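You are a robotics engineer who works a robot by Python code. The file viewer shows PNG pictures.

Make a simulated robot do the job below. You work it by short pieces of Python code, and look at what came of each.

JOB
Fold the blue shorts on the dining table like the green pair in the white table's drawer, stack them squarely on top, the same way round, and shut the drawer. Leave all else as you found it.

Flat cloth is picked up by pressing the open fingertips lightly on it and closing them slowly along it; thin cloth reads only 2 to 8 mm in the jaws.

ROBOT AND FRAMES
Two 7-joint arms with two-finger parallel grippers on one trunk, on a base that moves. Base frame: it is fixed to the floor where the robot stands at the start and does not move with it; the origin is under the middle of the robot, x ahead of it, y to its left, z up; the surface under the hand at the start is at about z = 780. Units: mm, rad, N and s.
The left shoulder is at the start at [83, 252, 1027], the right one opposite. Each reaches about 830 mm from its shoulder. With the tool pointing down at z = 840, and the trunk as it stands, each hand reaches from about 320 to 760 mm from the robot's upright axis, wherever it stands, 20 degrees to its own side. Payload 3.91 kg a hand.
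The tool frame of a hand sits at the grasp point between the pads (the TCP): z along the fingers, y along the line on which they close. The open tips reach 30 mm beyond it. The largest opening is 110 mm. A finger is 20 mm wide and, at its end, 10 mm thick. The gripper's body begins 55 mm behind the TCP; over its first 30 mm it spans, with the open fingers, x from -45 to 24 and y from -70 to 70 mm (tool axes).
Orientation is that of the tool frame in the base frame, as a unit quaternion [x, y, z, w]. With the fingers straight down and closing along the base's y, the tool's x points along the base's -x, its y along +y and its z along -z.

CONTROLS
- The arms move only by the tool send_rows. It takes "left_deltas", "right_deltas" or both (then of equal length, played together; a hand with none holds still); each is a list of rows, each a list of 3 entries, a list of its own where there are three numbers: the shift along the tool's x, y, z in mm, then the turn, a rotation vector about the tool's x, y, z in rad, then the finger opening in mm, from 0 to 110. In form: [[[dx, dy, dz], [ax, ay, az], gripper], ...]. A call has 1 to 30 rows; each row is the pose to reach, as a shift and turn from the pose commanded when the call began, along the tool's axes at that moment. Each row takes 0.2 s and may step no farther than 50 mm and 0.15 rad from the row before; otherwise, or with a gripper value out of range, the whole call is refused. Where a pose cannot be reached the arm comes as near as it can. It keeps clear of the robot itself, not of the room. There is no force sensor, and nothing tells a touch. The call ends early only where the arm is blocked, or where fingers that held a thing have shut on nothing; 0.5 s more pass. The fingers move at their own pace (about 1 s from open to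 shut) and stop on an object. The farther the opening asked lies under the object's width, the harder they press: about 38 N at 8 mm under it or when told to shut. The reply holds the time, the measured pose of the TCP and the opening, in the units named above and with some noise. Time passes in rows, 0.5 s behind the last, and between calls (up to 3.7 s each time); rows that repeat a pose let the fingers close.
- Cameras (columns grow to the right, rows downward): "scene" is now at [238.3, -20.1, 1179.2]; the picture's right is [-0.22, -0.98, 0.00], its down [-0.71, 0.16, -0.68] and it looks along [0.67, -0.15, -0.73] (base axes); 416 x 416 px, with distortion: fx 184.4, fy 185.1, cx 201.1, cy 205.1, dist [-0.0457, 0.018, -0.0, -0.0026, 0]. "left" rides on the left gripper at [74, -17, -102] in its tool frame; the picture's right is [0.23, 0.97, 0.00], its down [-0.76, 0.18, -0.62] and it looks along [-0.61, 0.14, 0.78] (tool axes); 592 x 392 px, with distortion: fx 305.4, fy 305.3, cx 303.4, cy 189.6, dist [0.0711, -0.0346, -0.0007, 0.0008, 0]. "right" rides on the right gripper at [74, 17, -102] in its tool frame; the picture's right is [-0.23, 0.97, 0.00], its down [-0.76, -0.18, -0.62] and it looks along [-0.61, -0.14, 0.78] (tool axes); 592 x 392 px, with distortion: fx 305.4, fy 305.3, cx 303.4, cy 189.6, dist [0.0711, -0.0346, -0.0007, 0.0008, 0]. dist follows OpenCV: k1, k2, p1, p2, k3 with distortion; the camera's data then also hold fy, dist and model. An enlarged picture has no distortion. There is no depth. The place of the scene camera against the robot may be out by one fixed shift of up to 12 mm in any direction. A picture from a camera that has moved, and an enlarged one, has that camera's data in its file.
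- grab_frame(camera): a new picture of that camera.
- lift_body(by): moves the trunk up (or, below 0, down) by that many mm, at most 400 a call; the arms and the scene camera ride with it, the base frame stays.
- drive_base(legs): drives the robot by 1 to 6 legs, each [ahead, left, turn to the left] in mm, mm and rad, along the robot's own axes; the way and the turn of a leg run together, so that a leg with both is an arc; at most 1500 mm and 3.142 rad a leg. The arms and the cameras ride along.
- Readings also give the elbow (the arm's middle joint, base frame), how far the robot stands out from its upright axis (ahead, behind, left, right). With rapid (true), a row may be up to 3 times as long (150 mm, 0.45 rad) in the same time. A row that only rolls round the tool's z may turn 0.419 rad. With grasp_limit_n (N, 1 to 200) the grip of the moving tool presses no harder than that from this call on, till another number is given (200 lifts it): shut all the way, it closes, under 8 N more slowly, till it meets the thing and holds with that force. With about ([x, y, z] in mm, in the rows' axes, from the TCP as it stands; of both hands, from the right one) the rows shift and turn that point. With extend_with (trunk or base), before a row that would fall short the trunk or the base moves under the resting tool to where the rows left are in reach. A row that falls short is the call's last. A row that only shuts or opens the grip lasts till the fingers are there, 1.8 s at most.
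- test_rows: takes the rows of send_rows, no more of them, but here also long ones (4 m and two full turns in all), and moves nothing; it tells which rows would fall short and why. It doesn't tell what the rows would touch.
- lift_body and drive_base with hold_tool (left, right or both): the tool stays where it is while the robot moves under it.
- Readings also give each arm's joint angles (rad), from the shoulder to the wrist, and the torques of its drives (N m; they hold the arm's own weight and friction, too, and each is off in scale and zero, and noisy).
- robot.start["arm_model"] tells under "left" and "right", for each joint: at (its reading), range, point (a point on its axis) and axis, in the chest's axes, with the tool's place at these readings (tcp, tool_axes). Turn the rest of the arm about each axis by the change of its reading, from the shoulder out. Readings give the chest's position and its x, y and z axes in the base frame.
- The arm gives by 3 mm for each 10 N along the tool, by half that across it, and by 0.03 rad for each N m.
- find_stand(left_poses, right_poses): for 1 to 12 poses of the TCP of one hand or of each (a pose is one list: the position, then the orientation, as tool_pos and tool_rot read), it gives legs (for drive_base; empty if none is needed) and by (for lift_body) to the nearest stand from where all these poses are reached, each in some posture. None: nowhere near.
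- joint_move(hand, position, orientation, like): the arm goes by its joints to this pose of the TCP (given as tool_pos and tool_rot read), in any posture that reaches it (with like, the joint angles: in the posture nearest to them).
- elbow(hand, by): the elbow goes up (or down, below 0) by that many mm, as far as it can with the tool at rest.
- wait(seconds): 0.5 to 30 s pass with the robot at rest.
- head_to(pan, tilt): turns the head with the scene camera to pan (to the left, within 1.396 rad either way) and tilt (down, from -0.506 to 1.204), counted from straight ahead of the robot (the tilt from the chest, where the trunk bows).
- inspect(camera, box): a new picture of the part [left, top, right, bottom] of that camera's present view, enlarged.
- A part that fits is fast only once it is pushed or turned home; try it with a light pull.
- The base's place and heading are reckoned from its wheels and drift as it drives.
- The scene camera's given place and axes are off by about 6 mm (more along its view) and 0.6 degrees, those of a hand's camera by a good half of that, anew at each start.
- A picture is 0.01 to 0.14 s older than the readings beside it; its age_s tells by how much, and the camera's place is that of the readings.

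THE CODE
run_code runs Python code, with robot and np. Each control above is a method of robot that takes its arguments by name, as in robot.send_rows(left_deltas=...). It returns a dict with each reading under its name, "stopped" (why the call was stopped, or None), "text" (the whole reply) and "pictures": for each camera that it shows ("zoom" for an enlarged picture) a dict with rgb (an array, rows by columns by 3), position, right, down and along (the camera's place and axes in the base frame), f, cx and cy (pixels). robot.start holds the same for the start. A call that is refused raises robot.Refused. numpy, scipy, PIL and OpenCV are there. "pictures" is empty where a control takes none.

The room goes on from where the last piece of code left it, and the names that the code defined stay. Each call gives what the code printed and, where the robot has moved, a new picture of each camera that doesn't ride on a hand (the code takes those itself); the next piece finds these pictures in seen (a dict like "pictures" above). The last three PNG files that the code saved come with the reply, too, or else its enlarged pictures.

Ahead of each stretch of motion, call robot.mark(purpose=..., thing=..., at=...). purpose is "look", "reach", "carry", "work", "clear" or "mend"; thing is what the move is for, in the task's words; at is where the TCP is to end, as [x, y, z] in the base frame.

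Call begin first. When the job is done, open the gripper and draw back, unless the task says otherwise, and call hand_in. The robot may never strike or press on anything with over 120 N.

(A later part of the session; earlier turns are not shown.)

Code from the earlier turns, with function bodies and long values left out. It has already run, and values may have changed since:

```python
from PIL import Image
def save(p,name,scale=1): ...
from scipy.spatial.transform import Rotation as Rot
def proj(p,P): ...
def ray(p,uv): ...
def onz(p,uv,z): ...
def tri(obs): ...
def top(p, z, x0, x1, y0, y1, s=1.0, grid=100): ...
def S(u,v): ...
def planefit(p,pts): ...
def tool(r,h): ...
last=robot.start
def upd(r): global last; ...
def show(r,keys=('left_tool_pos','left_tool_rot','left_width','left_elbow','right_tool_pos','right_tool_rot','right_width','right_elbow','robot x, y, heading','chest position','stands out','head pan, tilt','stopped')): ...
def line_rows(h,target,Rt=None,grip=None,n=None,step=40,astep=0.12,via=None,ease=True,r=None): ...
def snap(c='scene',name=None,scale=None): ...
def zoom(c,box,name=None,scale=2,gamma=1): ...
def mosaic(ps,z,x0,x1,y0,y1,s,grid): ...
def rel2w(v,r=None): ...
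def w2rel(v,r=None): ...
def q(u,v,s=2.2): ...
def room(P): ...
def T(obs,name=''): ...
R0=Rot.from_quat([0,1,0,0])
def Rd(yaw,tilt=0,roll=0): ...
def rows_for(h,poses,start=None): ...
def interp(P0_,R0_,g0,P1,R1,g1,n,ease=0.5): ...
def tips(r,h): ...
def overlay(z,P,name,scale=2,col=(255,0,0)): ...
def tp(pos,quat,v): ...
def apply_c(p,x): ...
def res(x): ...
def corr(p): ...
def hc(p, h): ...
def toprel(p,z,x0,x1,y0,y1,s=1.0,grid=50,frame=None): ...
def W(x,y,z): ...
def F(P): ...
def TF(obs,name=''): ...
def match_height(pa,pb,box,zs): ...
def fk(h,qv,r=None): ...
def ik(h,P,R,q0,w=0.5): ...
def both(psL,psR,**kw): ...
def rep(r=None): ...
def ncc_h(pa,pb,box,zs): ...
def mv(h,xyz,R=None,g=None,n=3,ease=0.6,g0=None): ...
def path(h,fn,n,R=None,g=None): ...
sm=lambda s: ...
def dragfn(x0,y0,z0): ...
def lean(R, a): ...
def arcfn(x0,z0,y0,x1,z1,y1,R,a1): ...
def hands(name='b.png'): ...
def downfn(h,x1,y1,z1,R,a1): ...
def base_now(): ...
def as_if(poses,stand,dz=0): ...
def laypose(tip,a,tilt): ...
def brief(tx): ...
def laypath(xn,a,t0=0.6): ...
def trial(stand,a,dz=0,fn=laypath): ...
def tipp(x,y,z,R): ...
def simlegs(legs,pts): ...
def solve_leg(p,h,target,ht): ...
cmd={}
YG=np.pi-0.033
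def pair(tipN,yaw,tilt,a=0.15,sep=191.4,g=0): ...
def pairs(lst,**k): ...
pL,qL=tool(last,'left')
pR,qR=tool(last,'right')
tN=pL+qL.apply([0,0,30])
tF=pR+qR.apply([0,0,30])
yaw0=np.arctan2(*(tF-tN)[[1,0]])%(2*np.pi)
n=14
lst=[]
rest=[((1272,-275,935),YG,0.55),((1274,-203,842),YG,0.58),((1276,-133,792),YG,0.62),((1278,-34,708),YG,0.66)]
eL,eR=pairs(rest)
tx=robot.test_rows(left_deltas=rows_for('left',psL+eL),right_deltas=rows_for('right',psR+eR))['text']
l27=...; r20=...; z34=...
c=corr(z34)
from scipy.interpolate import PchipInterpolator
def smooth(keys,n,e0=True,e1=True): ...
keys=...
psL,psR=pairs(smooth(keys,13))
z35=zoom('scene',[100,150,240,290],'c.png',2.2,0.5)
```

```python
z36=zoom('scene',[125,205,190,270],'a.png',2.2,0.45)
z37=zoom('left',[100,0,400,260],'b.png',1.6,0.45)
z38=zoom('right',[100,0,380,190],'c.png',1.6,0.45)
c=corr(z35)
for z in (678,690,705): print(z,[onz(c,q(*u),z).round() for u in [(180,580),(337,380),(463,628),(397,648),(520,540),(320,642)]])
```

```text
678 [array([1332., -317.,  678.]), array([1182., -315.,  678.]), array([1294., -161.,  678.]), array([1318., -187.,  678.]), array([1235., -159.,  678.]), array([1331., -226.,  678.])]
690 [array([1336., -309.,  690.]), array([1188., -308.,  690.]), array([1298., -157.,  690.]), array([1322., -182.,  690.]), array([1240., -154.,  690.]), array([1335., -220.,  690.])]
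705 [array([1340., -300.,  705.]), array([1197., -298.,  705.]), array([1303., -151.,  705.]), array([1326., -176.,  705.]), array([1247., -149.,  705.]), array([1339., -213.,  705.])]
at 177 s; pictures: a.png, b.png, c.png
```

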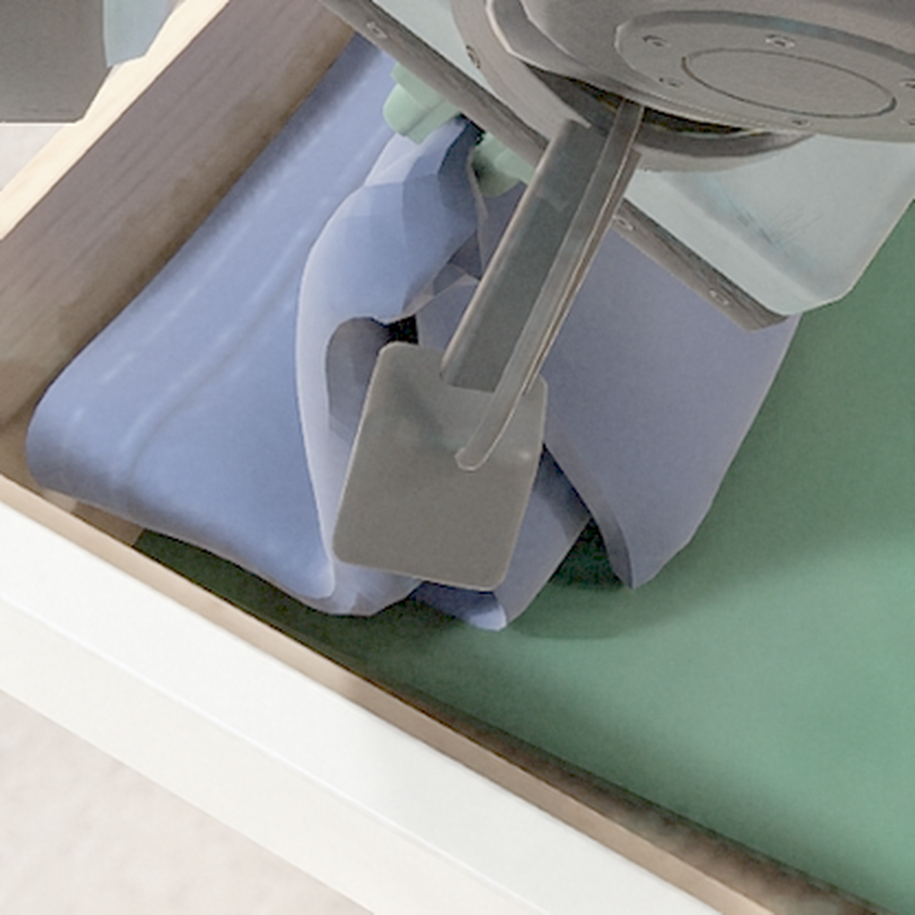

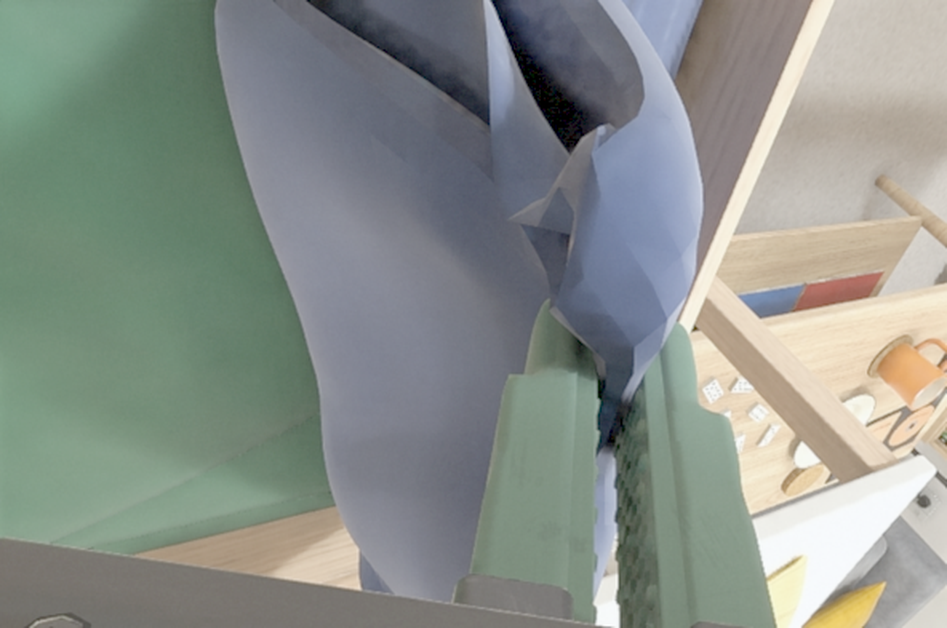

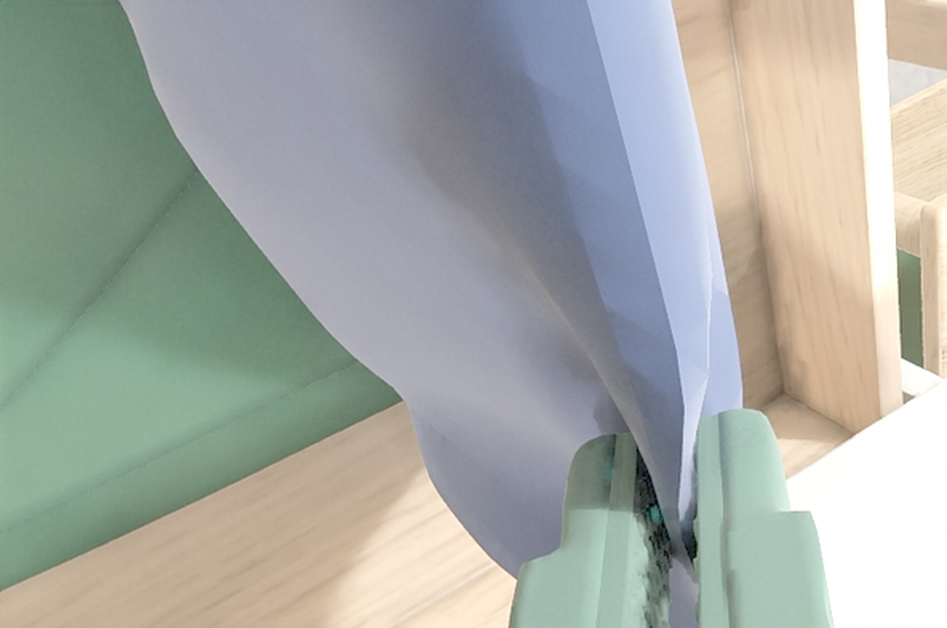

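```python
keys=[(1277,-186,841,.59),(1278,-151,819,.60),(1279,-114,784,.61),(1280,-82,752,.63),(1280,-56,727,.645),(1281,-40,714,.655),(1281,-26,709,.66)]
psL,psR=pairs(smooth(keys,14))
P,R,_=psL[-1]; print('cam',P+R.apply([74,-17,-102]),'body',P+R.apply([24,-62,-55]),P+R.apply([24,-62,-85]))
tx=robot.test_rows(left_deltas=rows_for('left',psL),right_deltas=rows_for('right',psR))['text']; print(tx)
if 'every row' in tx:
    r=both(psL,psR)
    s29=snap('scene','a.png'); l29,r22=hands()
    z39=zoom('scene',[110,165,250,305],'c.png',2.2,0.5)
```

```text
cam [1376.70398717   57.56025101  792.94898028] body [1320.65656251   71.0547158   734.54876102] [1325.7373266    89.08386332  757.98240513]
every row is in reach
left [1286.2   -8.1  733.2] w 6.4 err [ 0.1 -0.1  0.8] rot [-0.006  0.002 -0.   ] tq [14.15, -3.42, 6.03, 0.68, 0.06, -0.17, 0.19]
right [1095.6   -1.5  734.7] w 6.9 err [0.8 0.2 0.3] rot [-0.002 -0.003 -0.001] tq [17.13, 1.43, 7.63, 1.43, -0.17, 0.52, 0.16]
t 180.2 stopped None chest [1637.  114. 1134.]
at 180 s; pictures: scene, a.png, b.png, c.png
```

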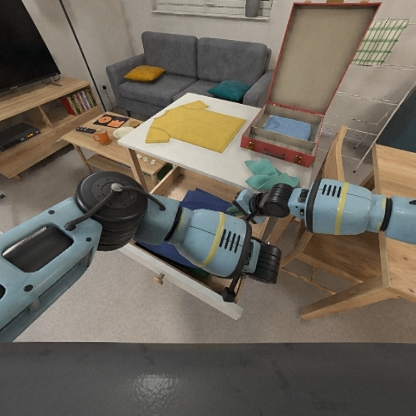

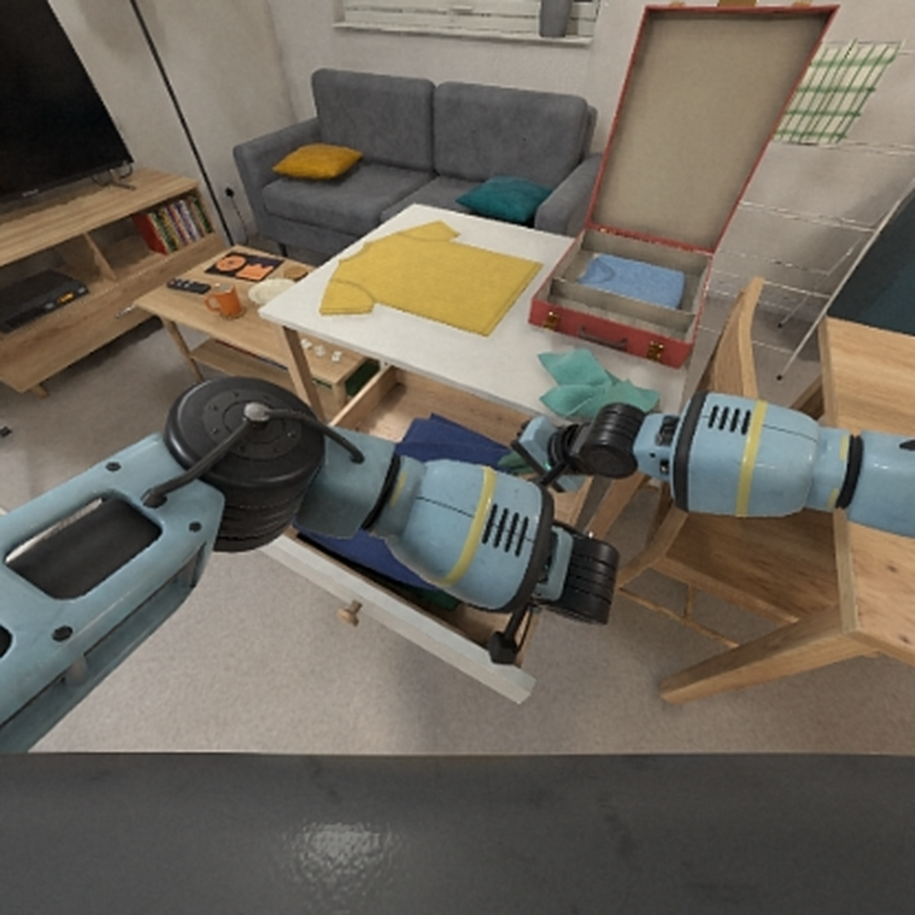

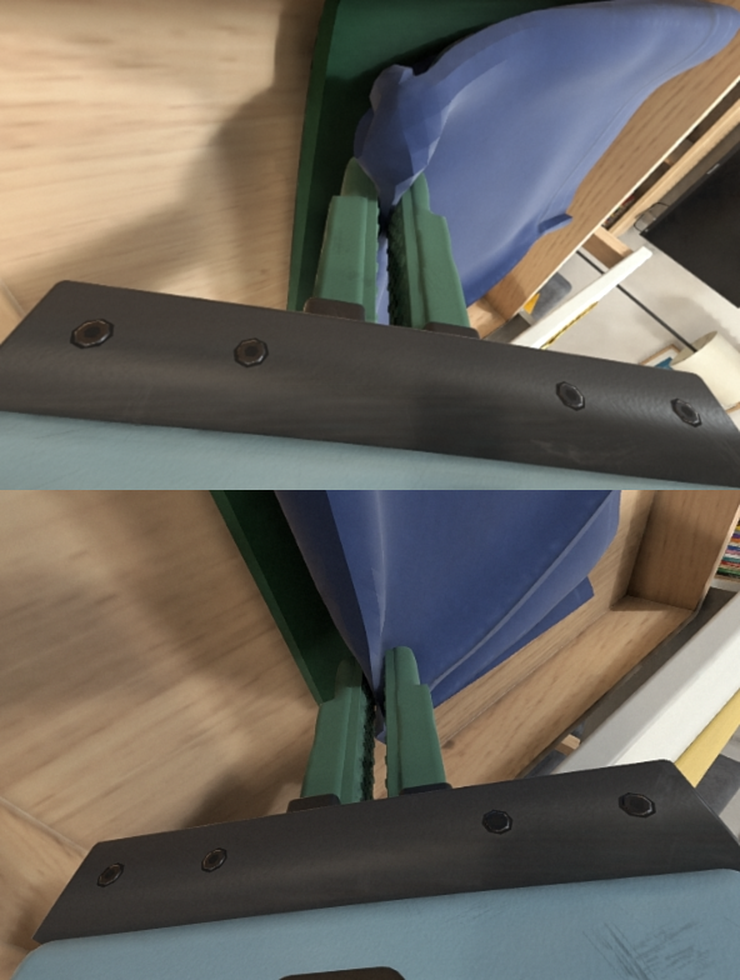

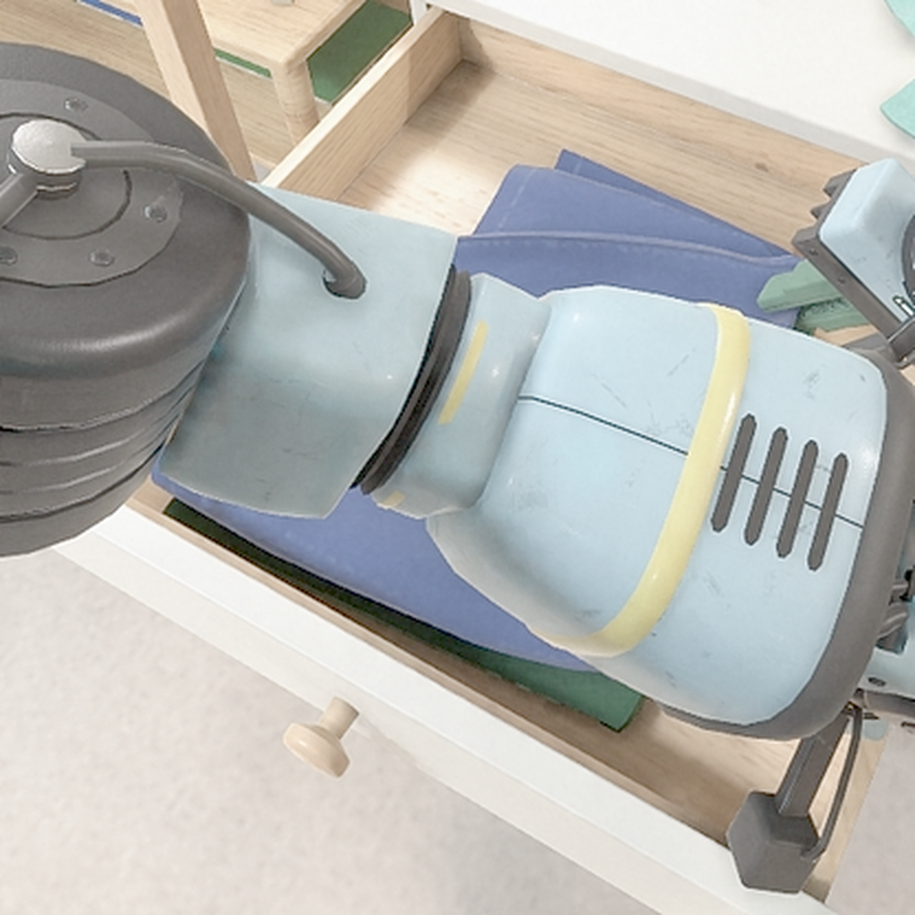

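```python
c=corr(z39)
for z in (680,690,700): print(z,[onz(c,q(*u),z).round() for u in [(515,167),(563,149),(153,478),(280,563),(440,632),(560,668)]])
print('green',[onz(c,q(*u),674).round() for u in [(163,511),(622,732)]])
TF([(c,q(563,149)),(hc(r22,'right'),q(593,107,1.25))],'low hem')
cl=hc(l29,'left')
for z in (695,705,715): print(z,[onz(cl,q(*u,1.25),z).round() for u in [(570,220),(372,100),(395,67),(356,140),(540,12)]])
print('green edge',[onz(cl,q(*u,1.25),672).round() for u in [(325,5),(303,130),(288,305)]],[onz(hc(r22,'right'),q(*u,1.25),672).round() for u in [(212,5),(318,212)]])
```

```text
680 [array([1036., -220.,  680.]), array([1008., -198.,  680.]), array([1323., -298.,  680.]), array([1336., -207.,  680.]), array([1334., -113.,  680.]), array([1326.,  -50.,  680.])]
690 [array([1044., -215.,  690.]), array([1016., -193.,  690.]), array([1326., -292.,  690.]), array([1339., -202.,  690.]), array([1337., -110.,  690.]), array([1329.,  -48.,  690.])]
700 [array([1052., -211.,  700.]), array([1025., -189.,  700.]), array([1329., -286.,  700.]), array([1342., -198.,  700.]), array([1340., -107.,  700.]), array([1332.,  -47.,  700.])]
green [array([1335., -284.,  674.]), array([1340.,  -11.,  674.])]
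low hem [1026.6 -187.1  704.7] [1.8 1.8]
695 [array([1087., -381.,  695.]), array([1308.,  -26.,  695.]), array([1319.,  -33.,  695.]), array([1292.,  -22.,  695.]), array([1333., -105.,  695.])]
705 [array([1117., -336.,  705.]), array([1315.,  -17.,  705.]), array([1325.,  -24.,  705.]), array([1301.,  -14.,  705.]), array([1338.,  -88.,  705.])]
715 [array([1147., -290.,  715.]), array([1322.,   -9.,  715.]), array([1331.,  -14.,  715.]), array([1310.,   -5.,  715.]), array([1342.,  -71.,  715.])]
green edge [array([1330.,  -18.,  672.]), array([1284.,  -12.,  672.]), array([1149.,   -9.,  672.])] [array([1158.,   -4.,  672.]), array([1065.,   -3.,  672.])]
at 180 s; pictures: none, as the robot has not moved
```

```python
a1=[((1282.5,-21,708),YG,.645),((1284,-16,707),YG,.63),((1284.5,-15,706),YG,.62)]
psL,psR=pairs(a1)
ax=-psL[-1][1].apply([0,0,1]); T0=np.array([1284.5,-15,706])
oL,oR=pairs([(T0,YG,.62)],g=26)
wl=[(T0+ax*8,YG,.62),(T0+ax*20,YG,.6),(T0+ax*34+[0,0,3],YG,.55),(T0+ax*44+[0,0,16],YG,.46),(T0+ax*48+[0,0,40],YG,.35),(T0+ax*48+[0,-5,70],YG,.24),(T0+ax*48+[0,-15,100],YG,.14),(T0+ax*48+[0,-22,118],YG,.08)]
wL,wR=pairs(wl,g=26)
tx=robot.test_rows(left_deltas=rows_for('left',psL+oL+wL),right_deltas=rows_for('right',psR+oR+wR))['text']; print(tx)
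if 'every row' in tx:
    r=both(psL,psR)
    robot.mark(purpose='clear',thing='the blue shorts, stacked on the green pair',at=list(wR[-1][0]))
    r=both(oL+wL,oR+wR); grip={'left':26,'right':26}
    s30=snap('scene','a.png'); l30,r23=hands()
```

```text
every row is in reach
left [1289.1    1.4  731.7] w 6.4 err [-0.4 -0.7  1.6] rot [-0.012  0.003  0.003] tq [12.74, -4.34, 5.94, 1.43, 0.4, 0.4, 0.25]
right [1098.3    8.5  732.7] w 6.9 err [0.  0.1 0.6] rot [-0.004 -0.004  0.003] tq [17.52, 0.86, 6.87, 0.86, -0.05, 0.31, 0.05]
t 181.1 stopped None chest [1637.  114. 1134.]
left [1297.7   -6.7  892.8] w 25.5 err [0.6 0.8 0.6] rot [0.001 0.003 0.001] tq [16.37, -0.88, 7.02, -0.06, -0.16, -0.01, 0.23]
right [ 1.1068e+03 -5.0000e-01  8.9460e+02] w 25.9 err [1.  0.6 0.4] rot [-0.003  0.003  0.001] tq [19.47, -0.2, 8.15, -0.29, -0.25, 0.2, 0.06]
t 183.8 stopped None chest [1637.  115. 1133.]
at 184 s; pictures: scene, a.png, b.png
```

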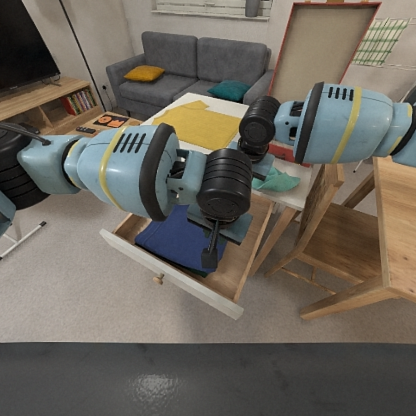

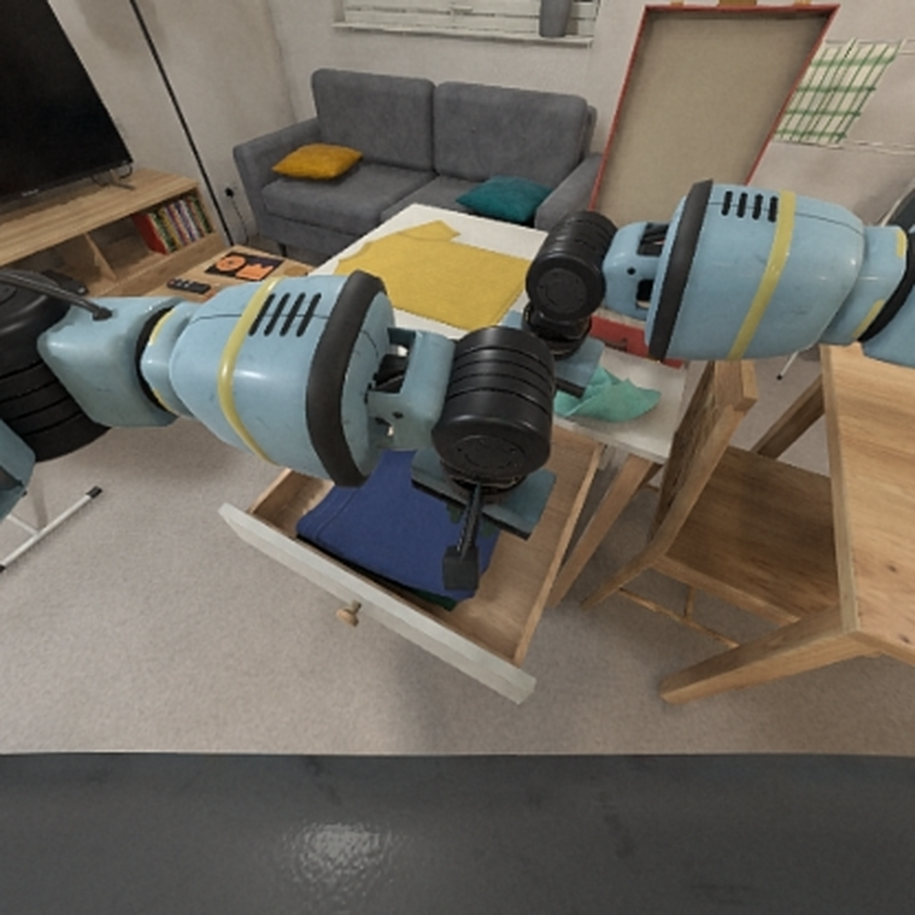

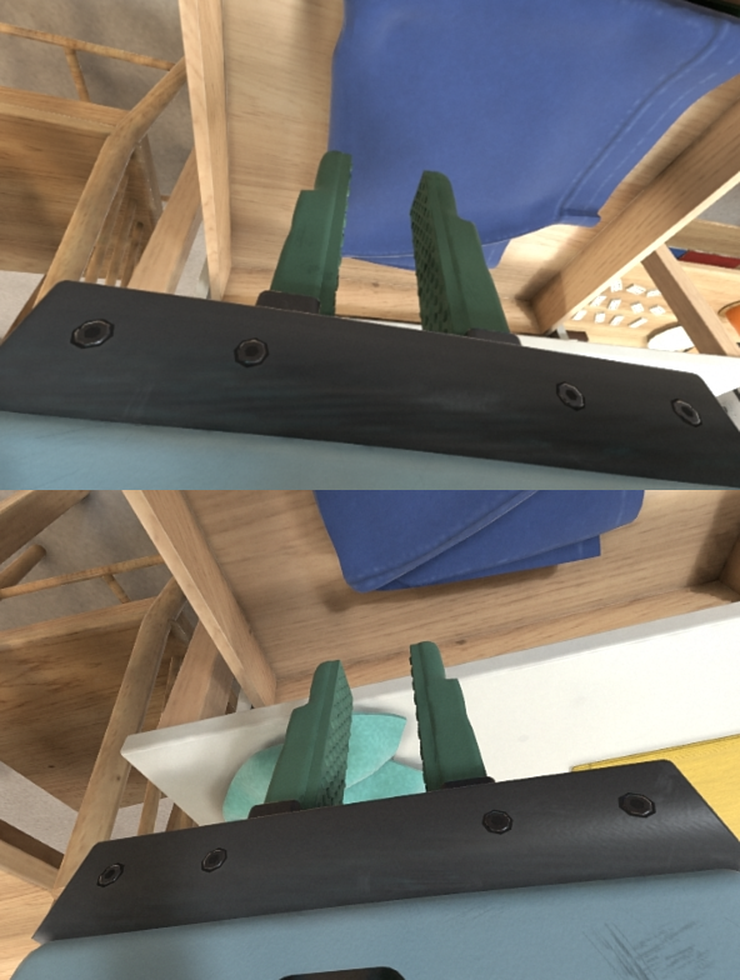

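```python
YD=np.pi-0.074
fw=np.array([np.cos(YD),np.sin(YD),0]); lf=np.array([-np.sin(YD),np.cos(YD),0])
pL,qL=cmd['left']; pR,qR=cmd['right']
RA=Rd(YD,0.3); tipA=np.array([1428,-198,800.])
psL=interp(pL,qL,26,tipA-RA.apply([0,0,30]),RA,0,10,ease=0.6)
o,h=base_now()
psR=interp(pR,qR,26,rel2w([440,-290,980]),Rd(h-0.2,0),60,10,ease=0.6)
def pushpose(d,t,z=715): 
    R=Rd(YD,t); return (np.array([1384,-195,z])+fw*d-R.apply([0,0,30]),R,0)
ex=[pushpose(-30,0.35),pushpose(0,0.4),pushpose(130,0.55),pushpose(260,0.7),pushpose(395,0.8)]
tx=robot.test_rows(left_deltas=rows_for('left',psL+ex),right_deltas=rows_for('right',psR+[psR[-1]]*5))['text']; print(tx)
if 'every row' in tx:
    robot.mark(purpose='reach',thing="the drawer's front",at=list(ex[0][0]))
    r=both(psL,psR); grip={'left':0,'right':60}
    s31=snap('scene','a.png')
    z40=zoom('scene',[120,170,255,305],'b.png',2.2,0.5)
    Image.fromarray(top(corr(z40),695,950,1450,-400,150,1.7,50)[::-1,::-1]).save('c.png')
```

```text
every row is in reach
left [1437.8 -197.6  828.9] w 0.0 err [1.  1.1 0.2] rot [-0.001 -0.001 -0.003] tq [11.52, 1.39, 5.72, 1.76, -0.1, 0.16, 0.22]
right [1159.3  217.4  980.1] w 59.9 err [1.1 0.9 0.1] rot [-0.004  0.004  0.003] tq [13.69, -2.48, 7.55, -0.86, -0.08, 0.02, 0.05]
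t 186.2 stopped None chest [1637.  115. 1133.]
at 186 s; pictures: scene, a.png, b.png, c.png
```

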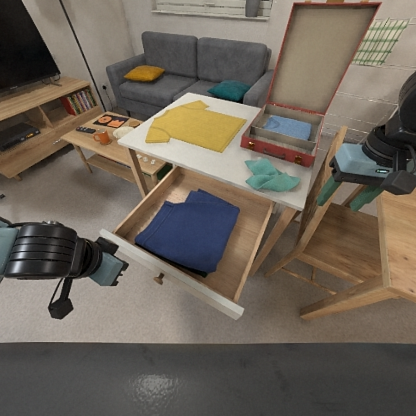

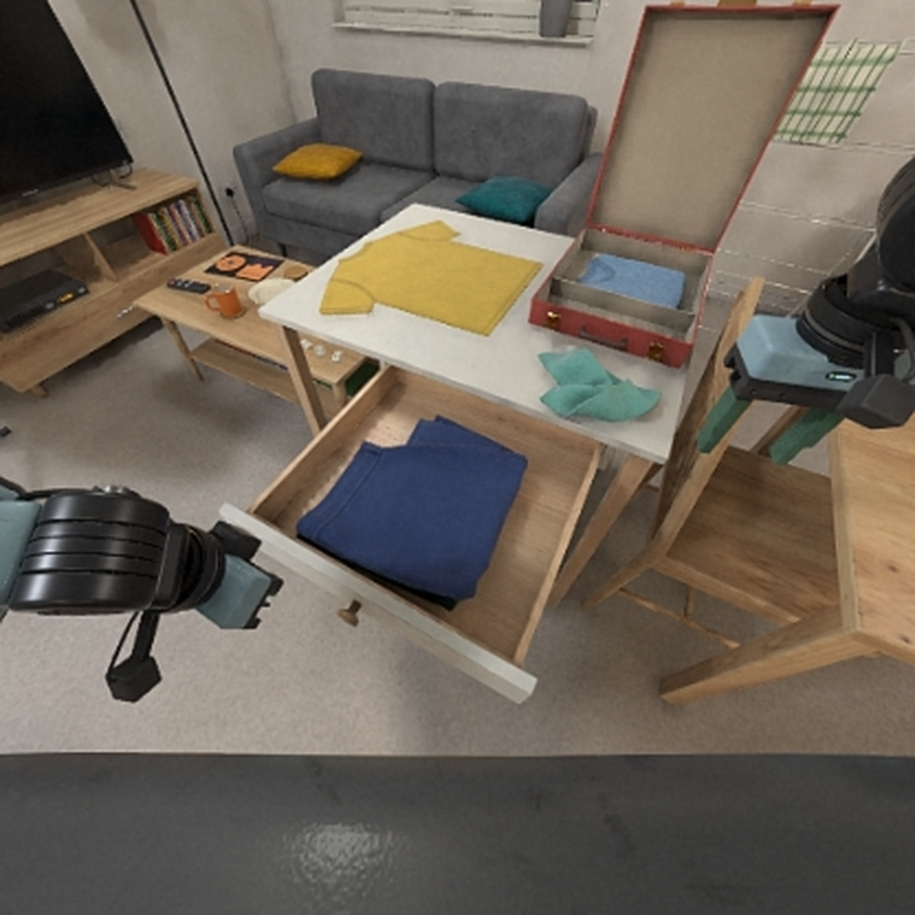

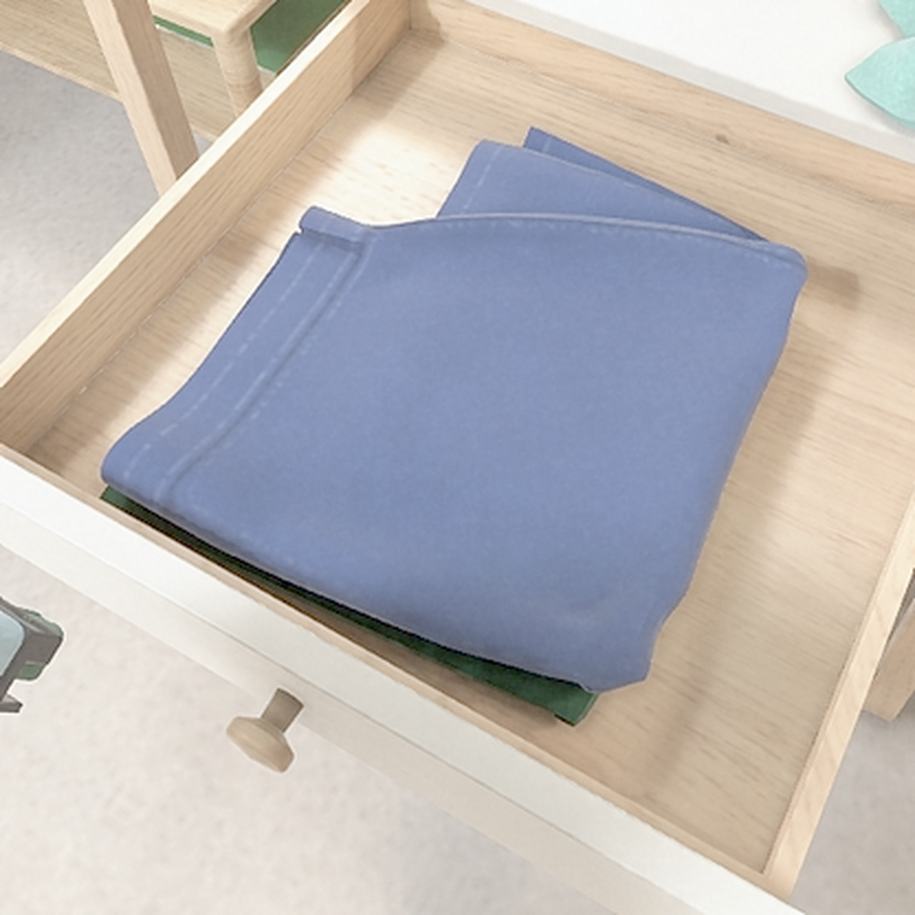

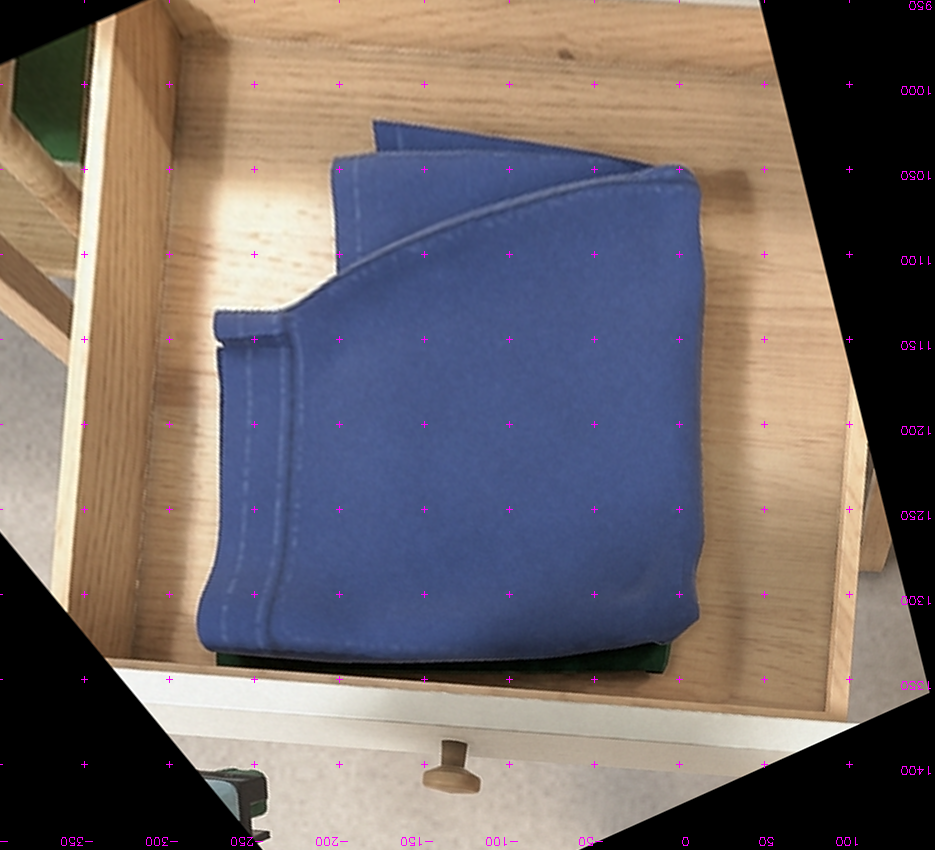

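```python
c=corr(z40)
TF([(c,q(804,262)),(hc(r23,'right'),q(353,99,1.25))],'fold far corner')
TF([(c,q(483,141)),(hc(r23,'right'),q(636,29,1.25))],'upper hem')
TF([(c,q(531,127)),(hc(r23,'right'),q(600,66,1.25))],'lower hem')
TF([(c,q(312,207)),(hc(l30,'left'),q(599,219,1.25))],'waist far corner')
TF([(c,q(105,470)),(hc(l30,'left'),q(739,22,1.25))],'waist near corner (rough)')
l31=snap('left','a.png')
z41=zoom('scene',[160,225,230,295],'b.png',2.2,0.5)
r24=snap('right','c.png')
```

```text
fold far corner [1061.4    9.3  704.2] [0.6 0.6]
upper hem [1037.8 -206.9  688. ] [1.7 1.7]
lower hem [1019.7 -181.5  693.6] [1.2 1.2]
waist far corner [1156.  -260.6  717.3] [6.4 6.4]
waist near corner (rough) [1325.8 -290.9  668.9] [6. 6.]
at 186 s; pictures: a.png, b.png, c.png
```

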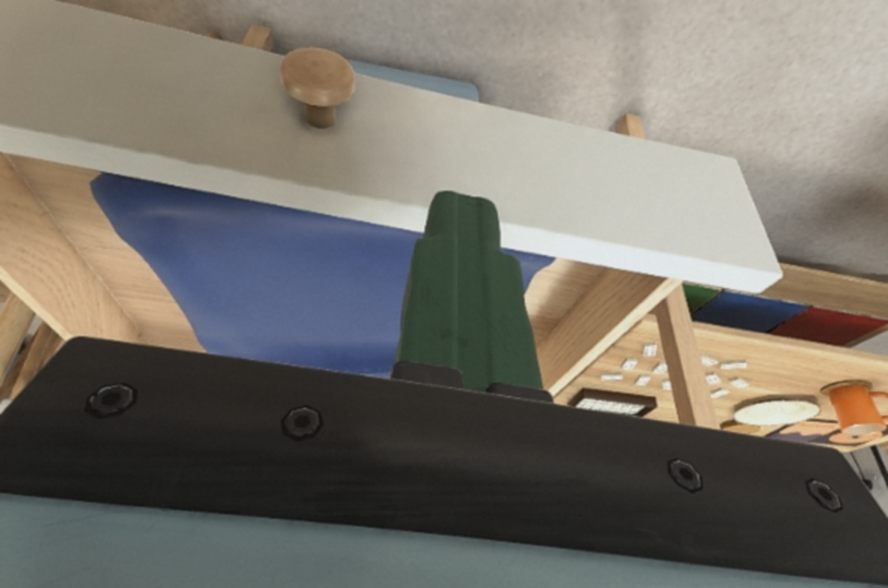

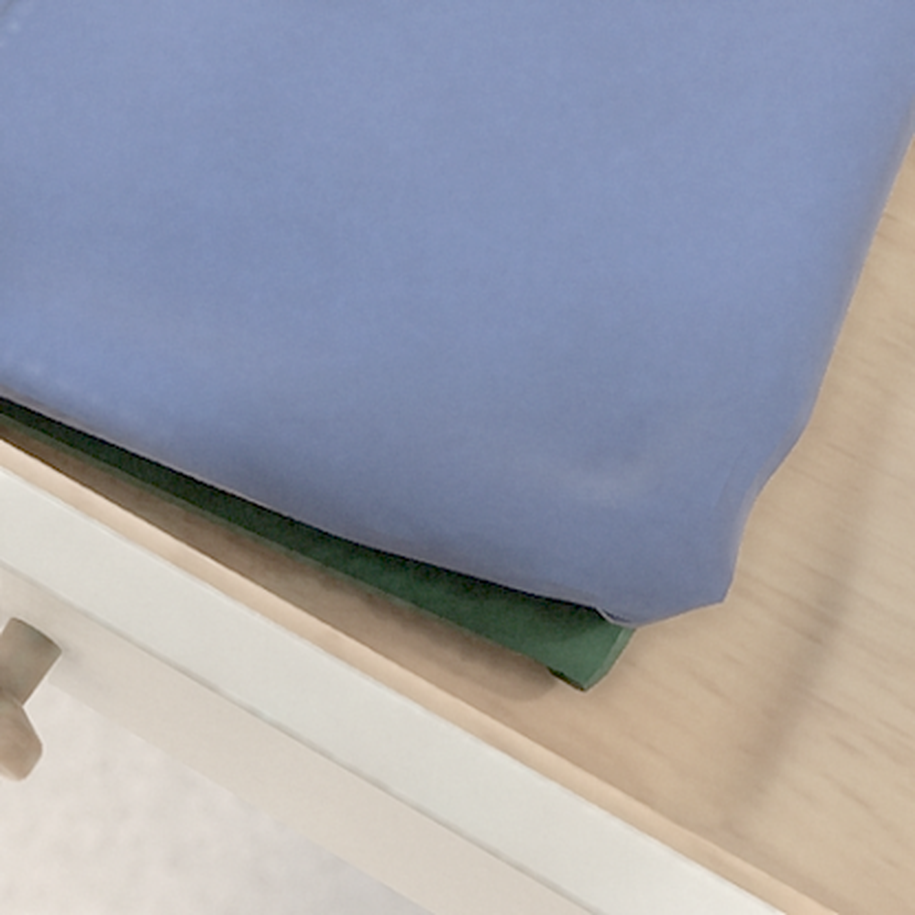

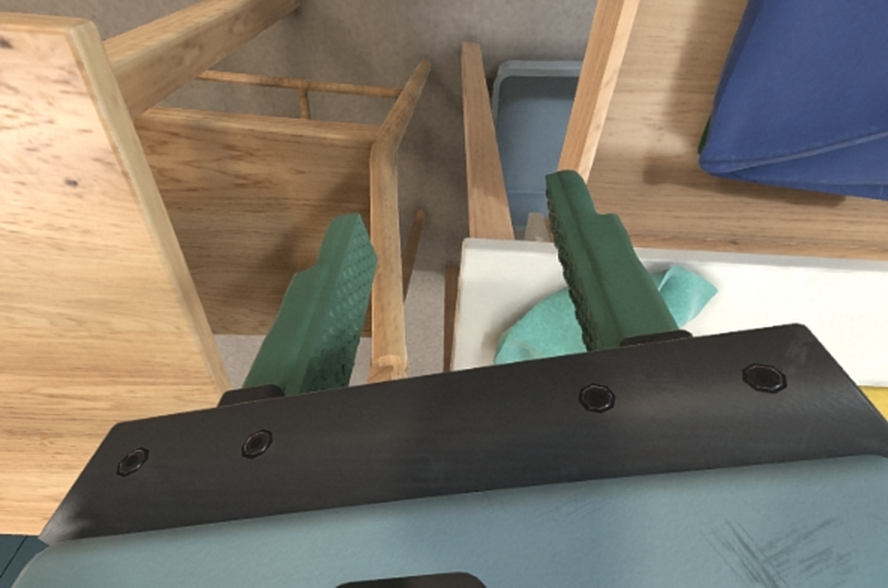

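```python
TF([(corr(z41),q(724,601)),(hc(l31,'left'),q(90,186,1.5))],'fold near corner')
TF([(corr(z41),q(800,435)),(hc(l31,'left'),q(128,245,1.5))],'fold bump')
TF([(corr(s31),q(348,616)),(hc(l31,'left'),q(318,77,1.5))],'knob')
TF([(corr(s31),q(220,511)),(hc(l31,'left'),q(782,276,1.5))],'front top left')
cl=hc(l31,'left'); print([onz(cl,q(*u,1.5),748).round() for u in [(0,128),(400,205),(782,276)]],[onz(cl,q(*u,1.5),667).round() for u in [(80,0),(737,158)]])
```

```text
fold near corner [1317.9   11.9  711.7] [2.1 2.1]
fold bump [1272.4   11.6  715.4] [5.9 5.9]
knob [1411.2 -130.1  710.8] [0.6 0.6]
front top left [1369.6 -367.7  751.5] [1.4 1.4]
[array([1387.,   -4.,  748.]), array([1377., -173.,  748.]), array([1365., -374.,  748.])] [array([1401.,   -3.,  667.]), array([1374., -367.,  667.])]
at 186 s; pictures: none, as the robot has not moved
```

```python
pL,qL=cmd['left']
def pushpose(d,t,z=712): 
    R=Rd(YD,t); return (np.array([1384,-195,z])+fw*d-R.apply([0,0,30]),R,0)
ps=[pushpose(-43,0.31,785),pushpose(-40,0.33,757),pushpose(-35,0.35,730),pushpose(-27,0.37,715),pushpose(-17,0.39),pushpose(-8,0.4)]
n=23
for i in range(1,n+1):
    s=0.55*i/n+0.45*sm(i/n); ps.append(pushpose(-8+(382+8)*s,0.4+0.4*s))
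tx=robot.test_rows(left_deltas=rows_for('left',ps))['text']; print(tx)
robot.mark(purpose='work',thing="push the white table's drawer shut",at=list(ps[-1][0]))
if 'every row' in tx:
    r=both(ps,None)
    s32=snap('scene','a.png'); l32=snap('left','b.png')
    z42=zoom('scene',[185,150,295,260],'c.png',2.2,0.8)
```

```text
every row is in reach
left [1027.1 -168.6  732.7] w 0.0 err [ 2.6 -0.3 -0.2] rot [-0.001 -0.004  0.   ] tq [26.07, -2.54, 5.82, -0.17, -0.48, 1.78, 0.24]
right [1159.7  217.   980.3] w 59.9 err [1.5 0.5 0.3] rot [-0.003  0.006  0.001] tq [13.91, -2.8, 8.34, -1.39, 0.04, -0.03, 0.1]
t 192.4 stopped None chest [1638.  114. 1133.]
at 192 s; pictures: scene, a.png, b.png, c.png
```

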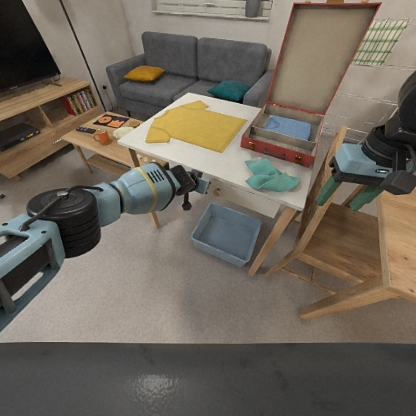

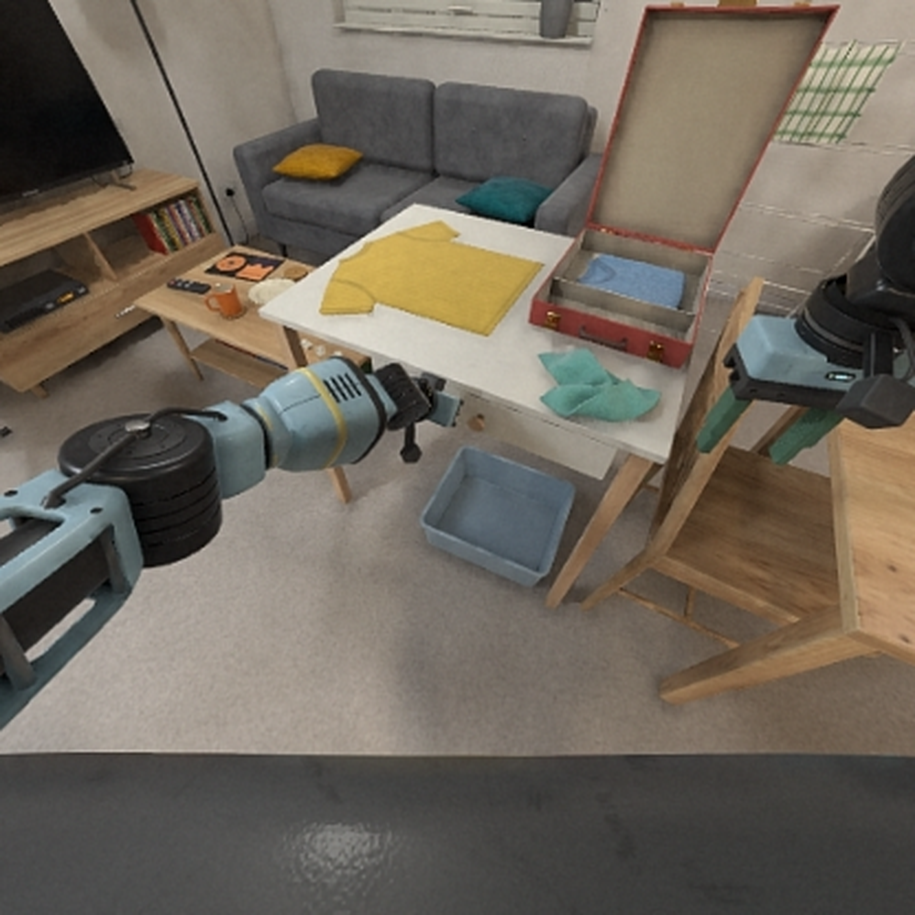

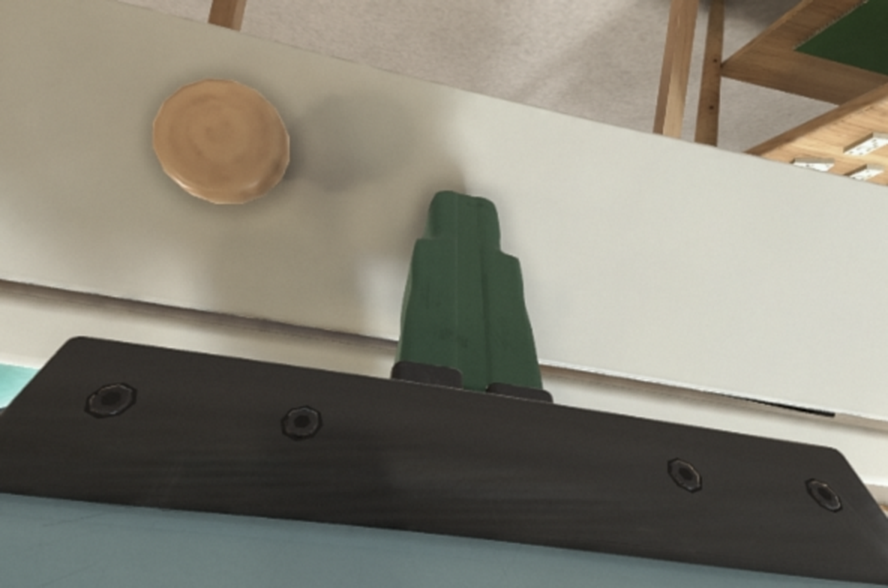

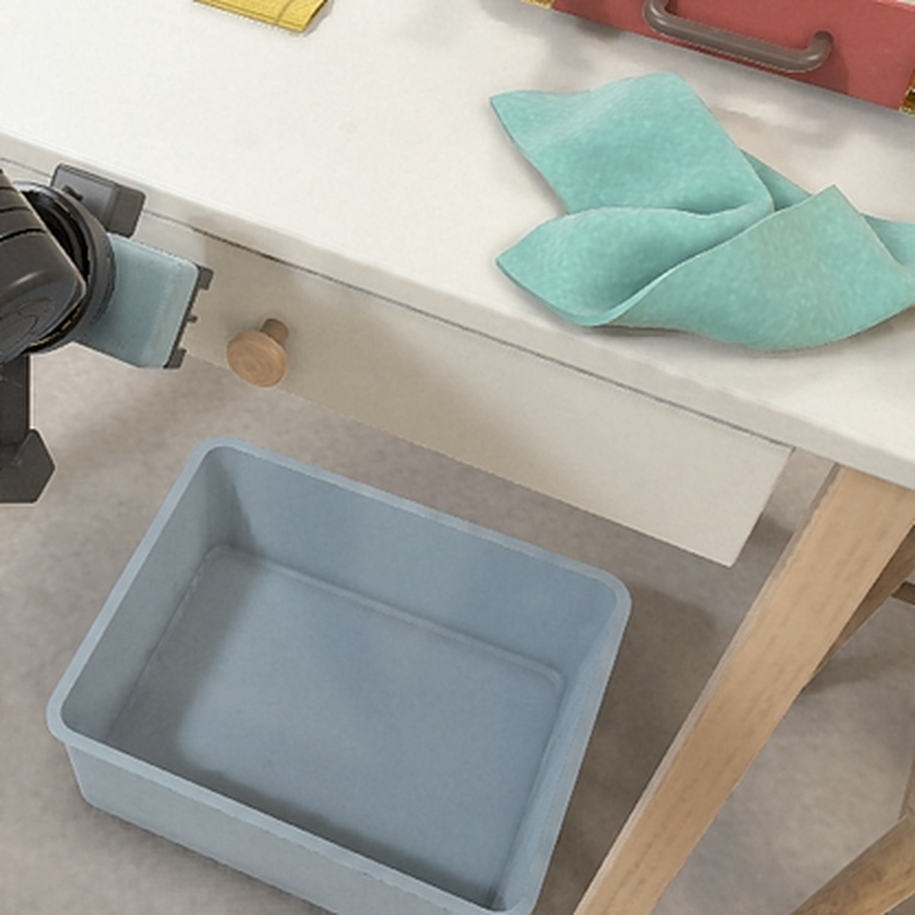

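```python
r=both([pushpose(384.5,0.8),pushpose(387,0.8)],None)
z43=zoom('scene',[185,150,295,260],'a.png',2.2,0.8)
```

```text
left [1026.9 -168.6  733. ] w 0.0 err [ 7.4 -0.6  0.1] rot [-0.003 -0.013  0.001] tq [30.21, -4.24, 7.72, -1.24, -0.81, 3.3, 0.19]
right [1161.2  216.7  981.6] w 59.9 err [3.  0.2 1.6] rot [-0.003  0.006 -0.001] tq [13.54, -2.95, 7.86, -1.36, 0.01, -0.01, 0.19]
t 193.1 stopped None chest [1640.  115. 1133.]
at 193 s; pictures: scene, a.png
```

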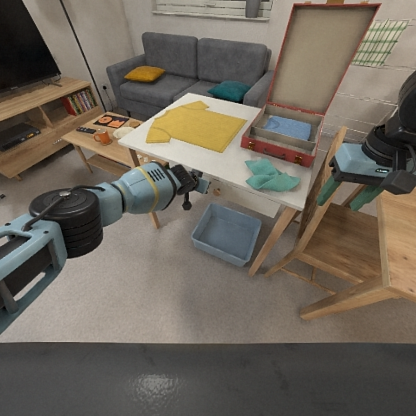

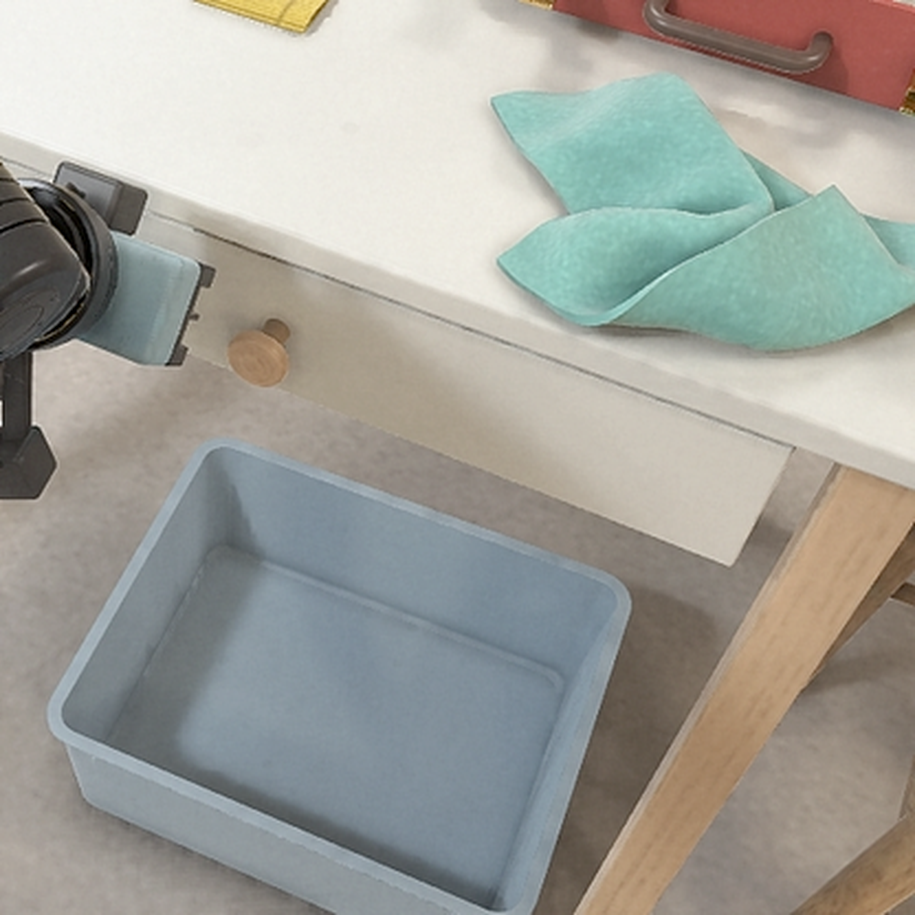

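```python
o,h=base_now()
P1,R1,_=pushpose(345,0.77,720)
endP=rel2w([440,230,900]); endR=Rd(h-0.25,0.15)
psL=[pushpose(372,0.8),(P1,R1,0)]+interp(P1,R1,0,endP,endR,110,10,ease=0.35)
pR,qR=cmd['right']; psR=[(pR,qR,min(110,60+6*i)) for i in range(len(psL))]
tx=robot.test_rows(left_deltas=rows_for('left',psL))['text']; print(tx)
robot.mark(purpose='clear',thing="the white table's shut drawer",at=list(endP))
r=both(psL,psR)
s33=snap('scene','a.png')
z44=zoom('scene',[150,130,310,290],'b.png',2.2,0.8)
print('knob',onz(corr(s33),q(477,423),710.5).round())
```

```text
every row is in reach
left [1373.7 -256.5  900.6] w 110.0 err [0.5 0.7 0.6] rot [-0.001 -0.001 -0.004] tq [14.33, -0.64, 6.8, -0.29, 0.01, 0.11, 0.15]
right [1158.2  216.6  979.9] w 107.9 err [-0.   0.1 -0.1] rot [-0.002 -0.004  0.001] tq [13.51, -2.96, 7.5, -1.27, -0.04, -0.07, 0.1]
t 195.9 stopped None chest [1637.  115. 1132.]
knob [1024.  -99.  710.]
at 196 s; pictures: scene, a.png, b.png
```

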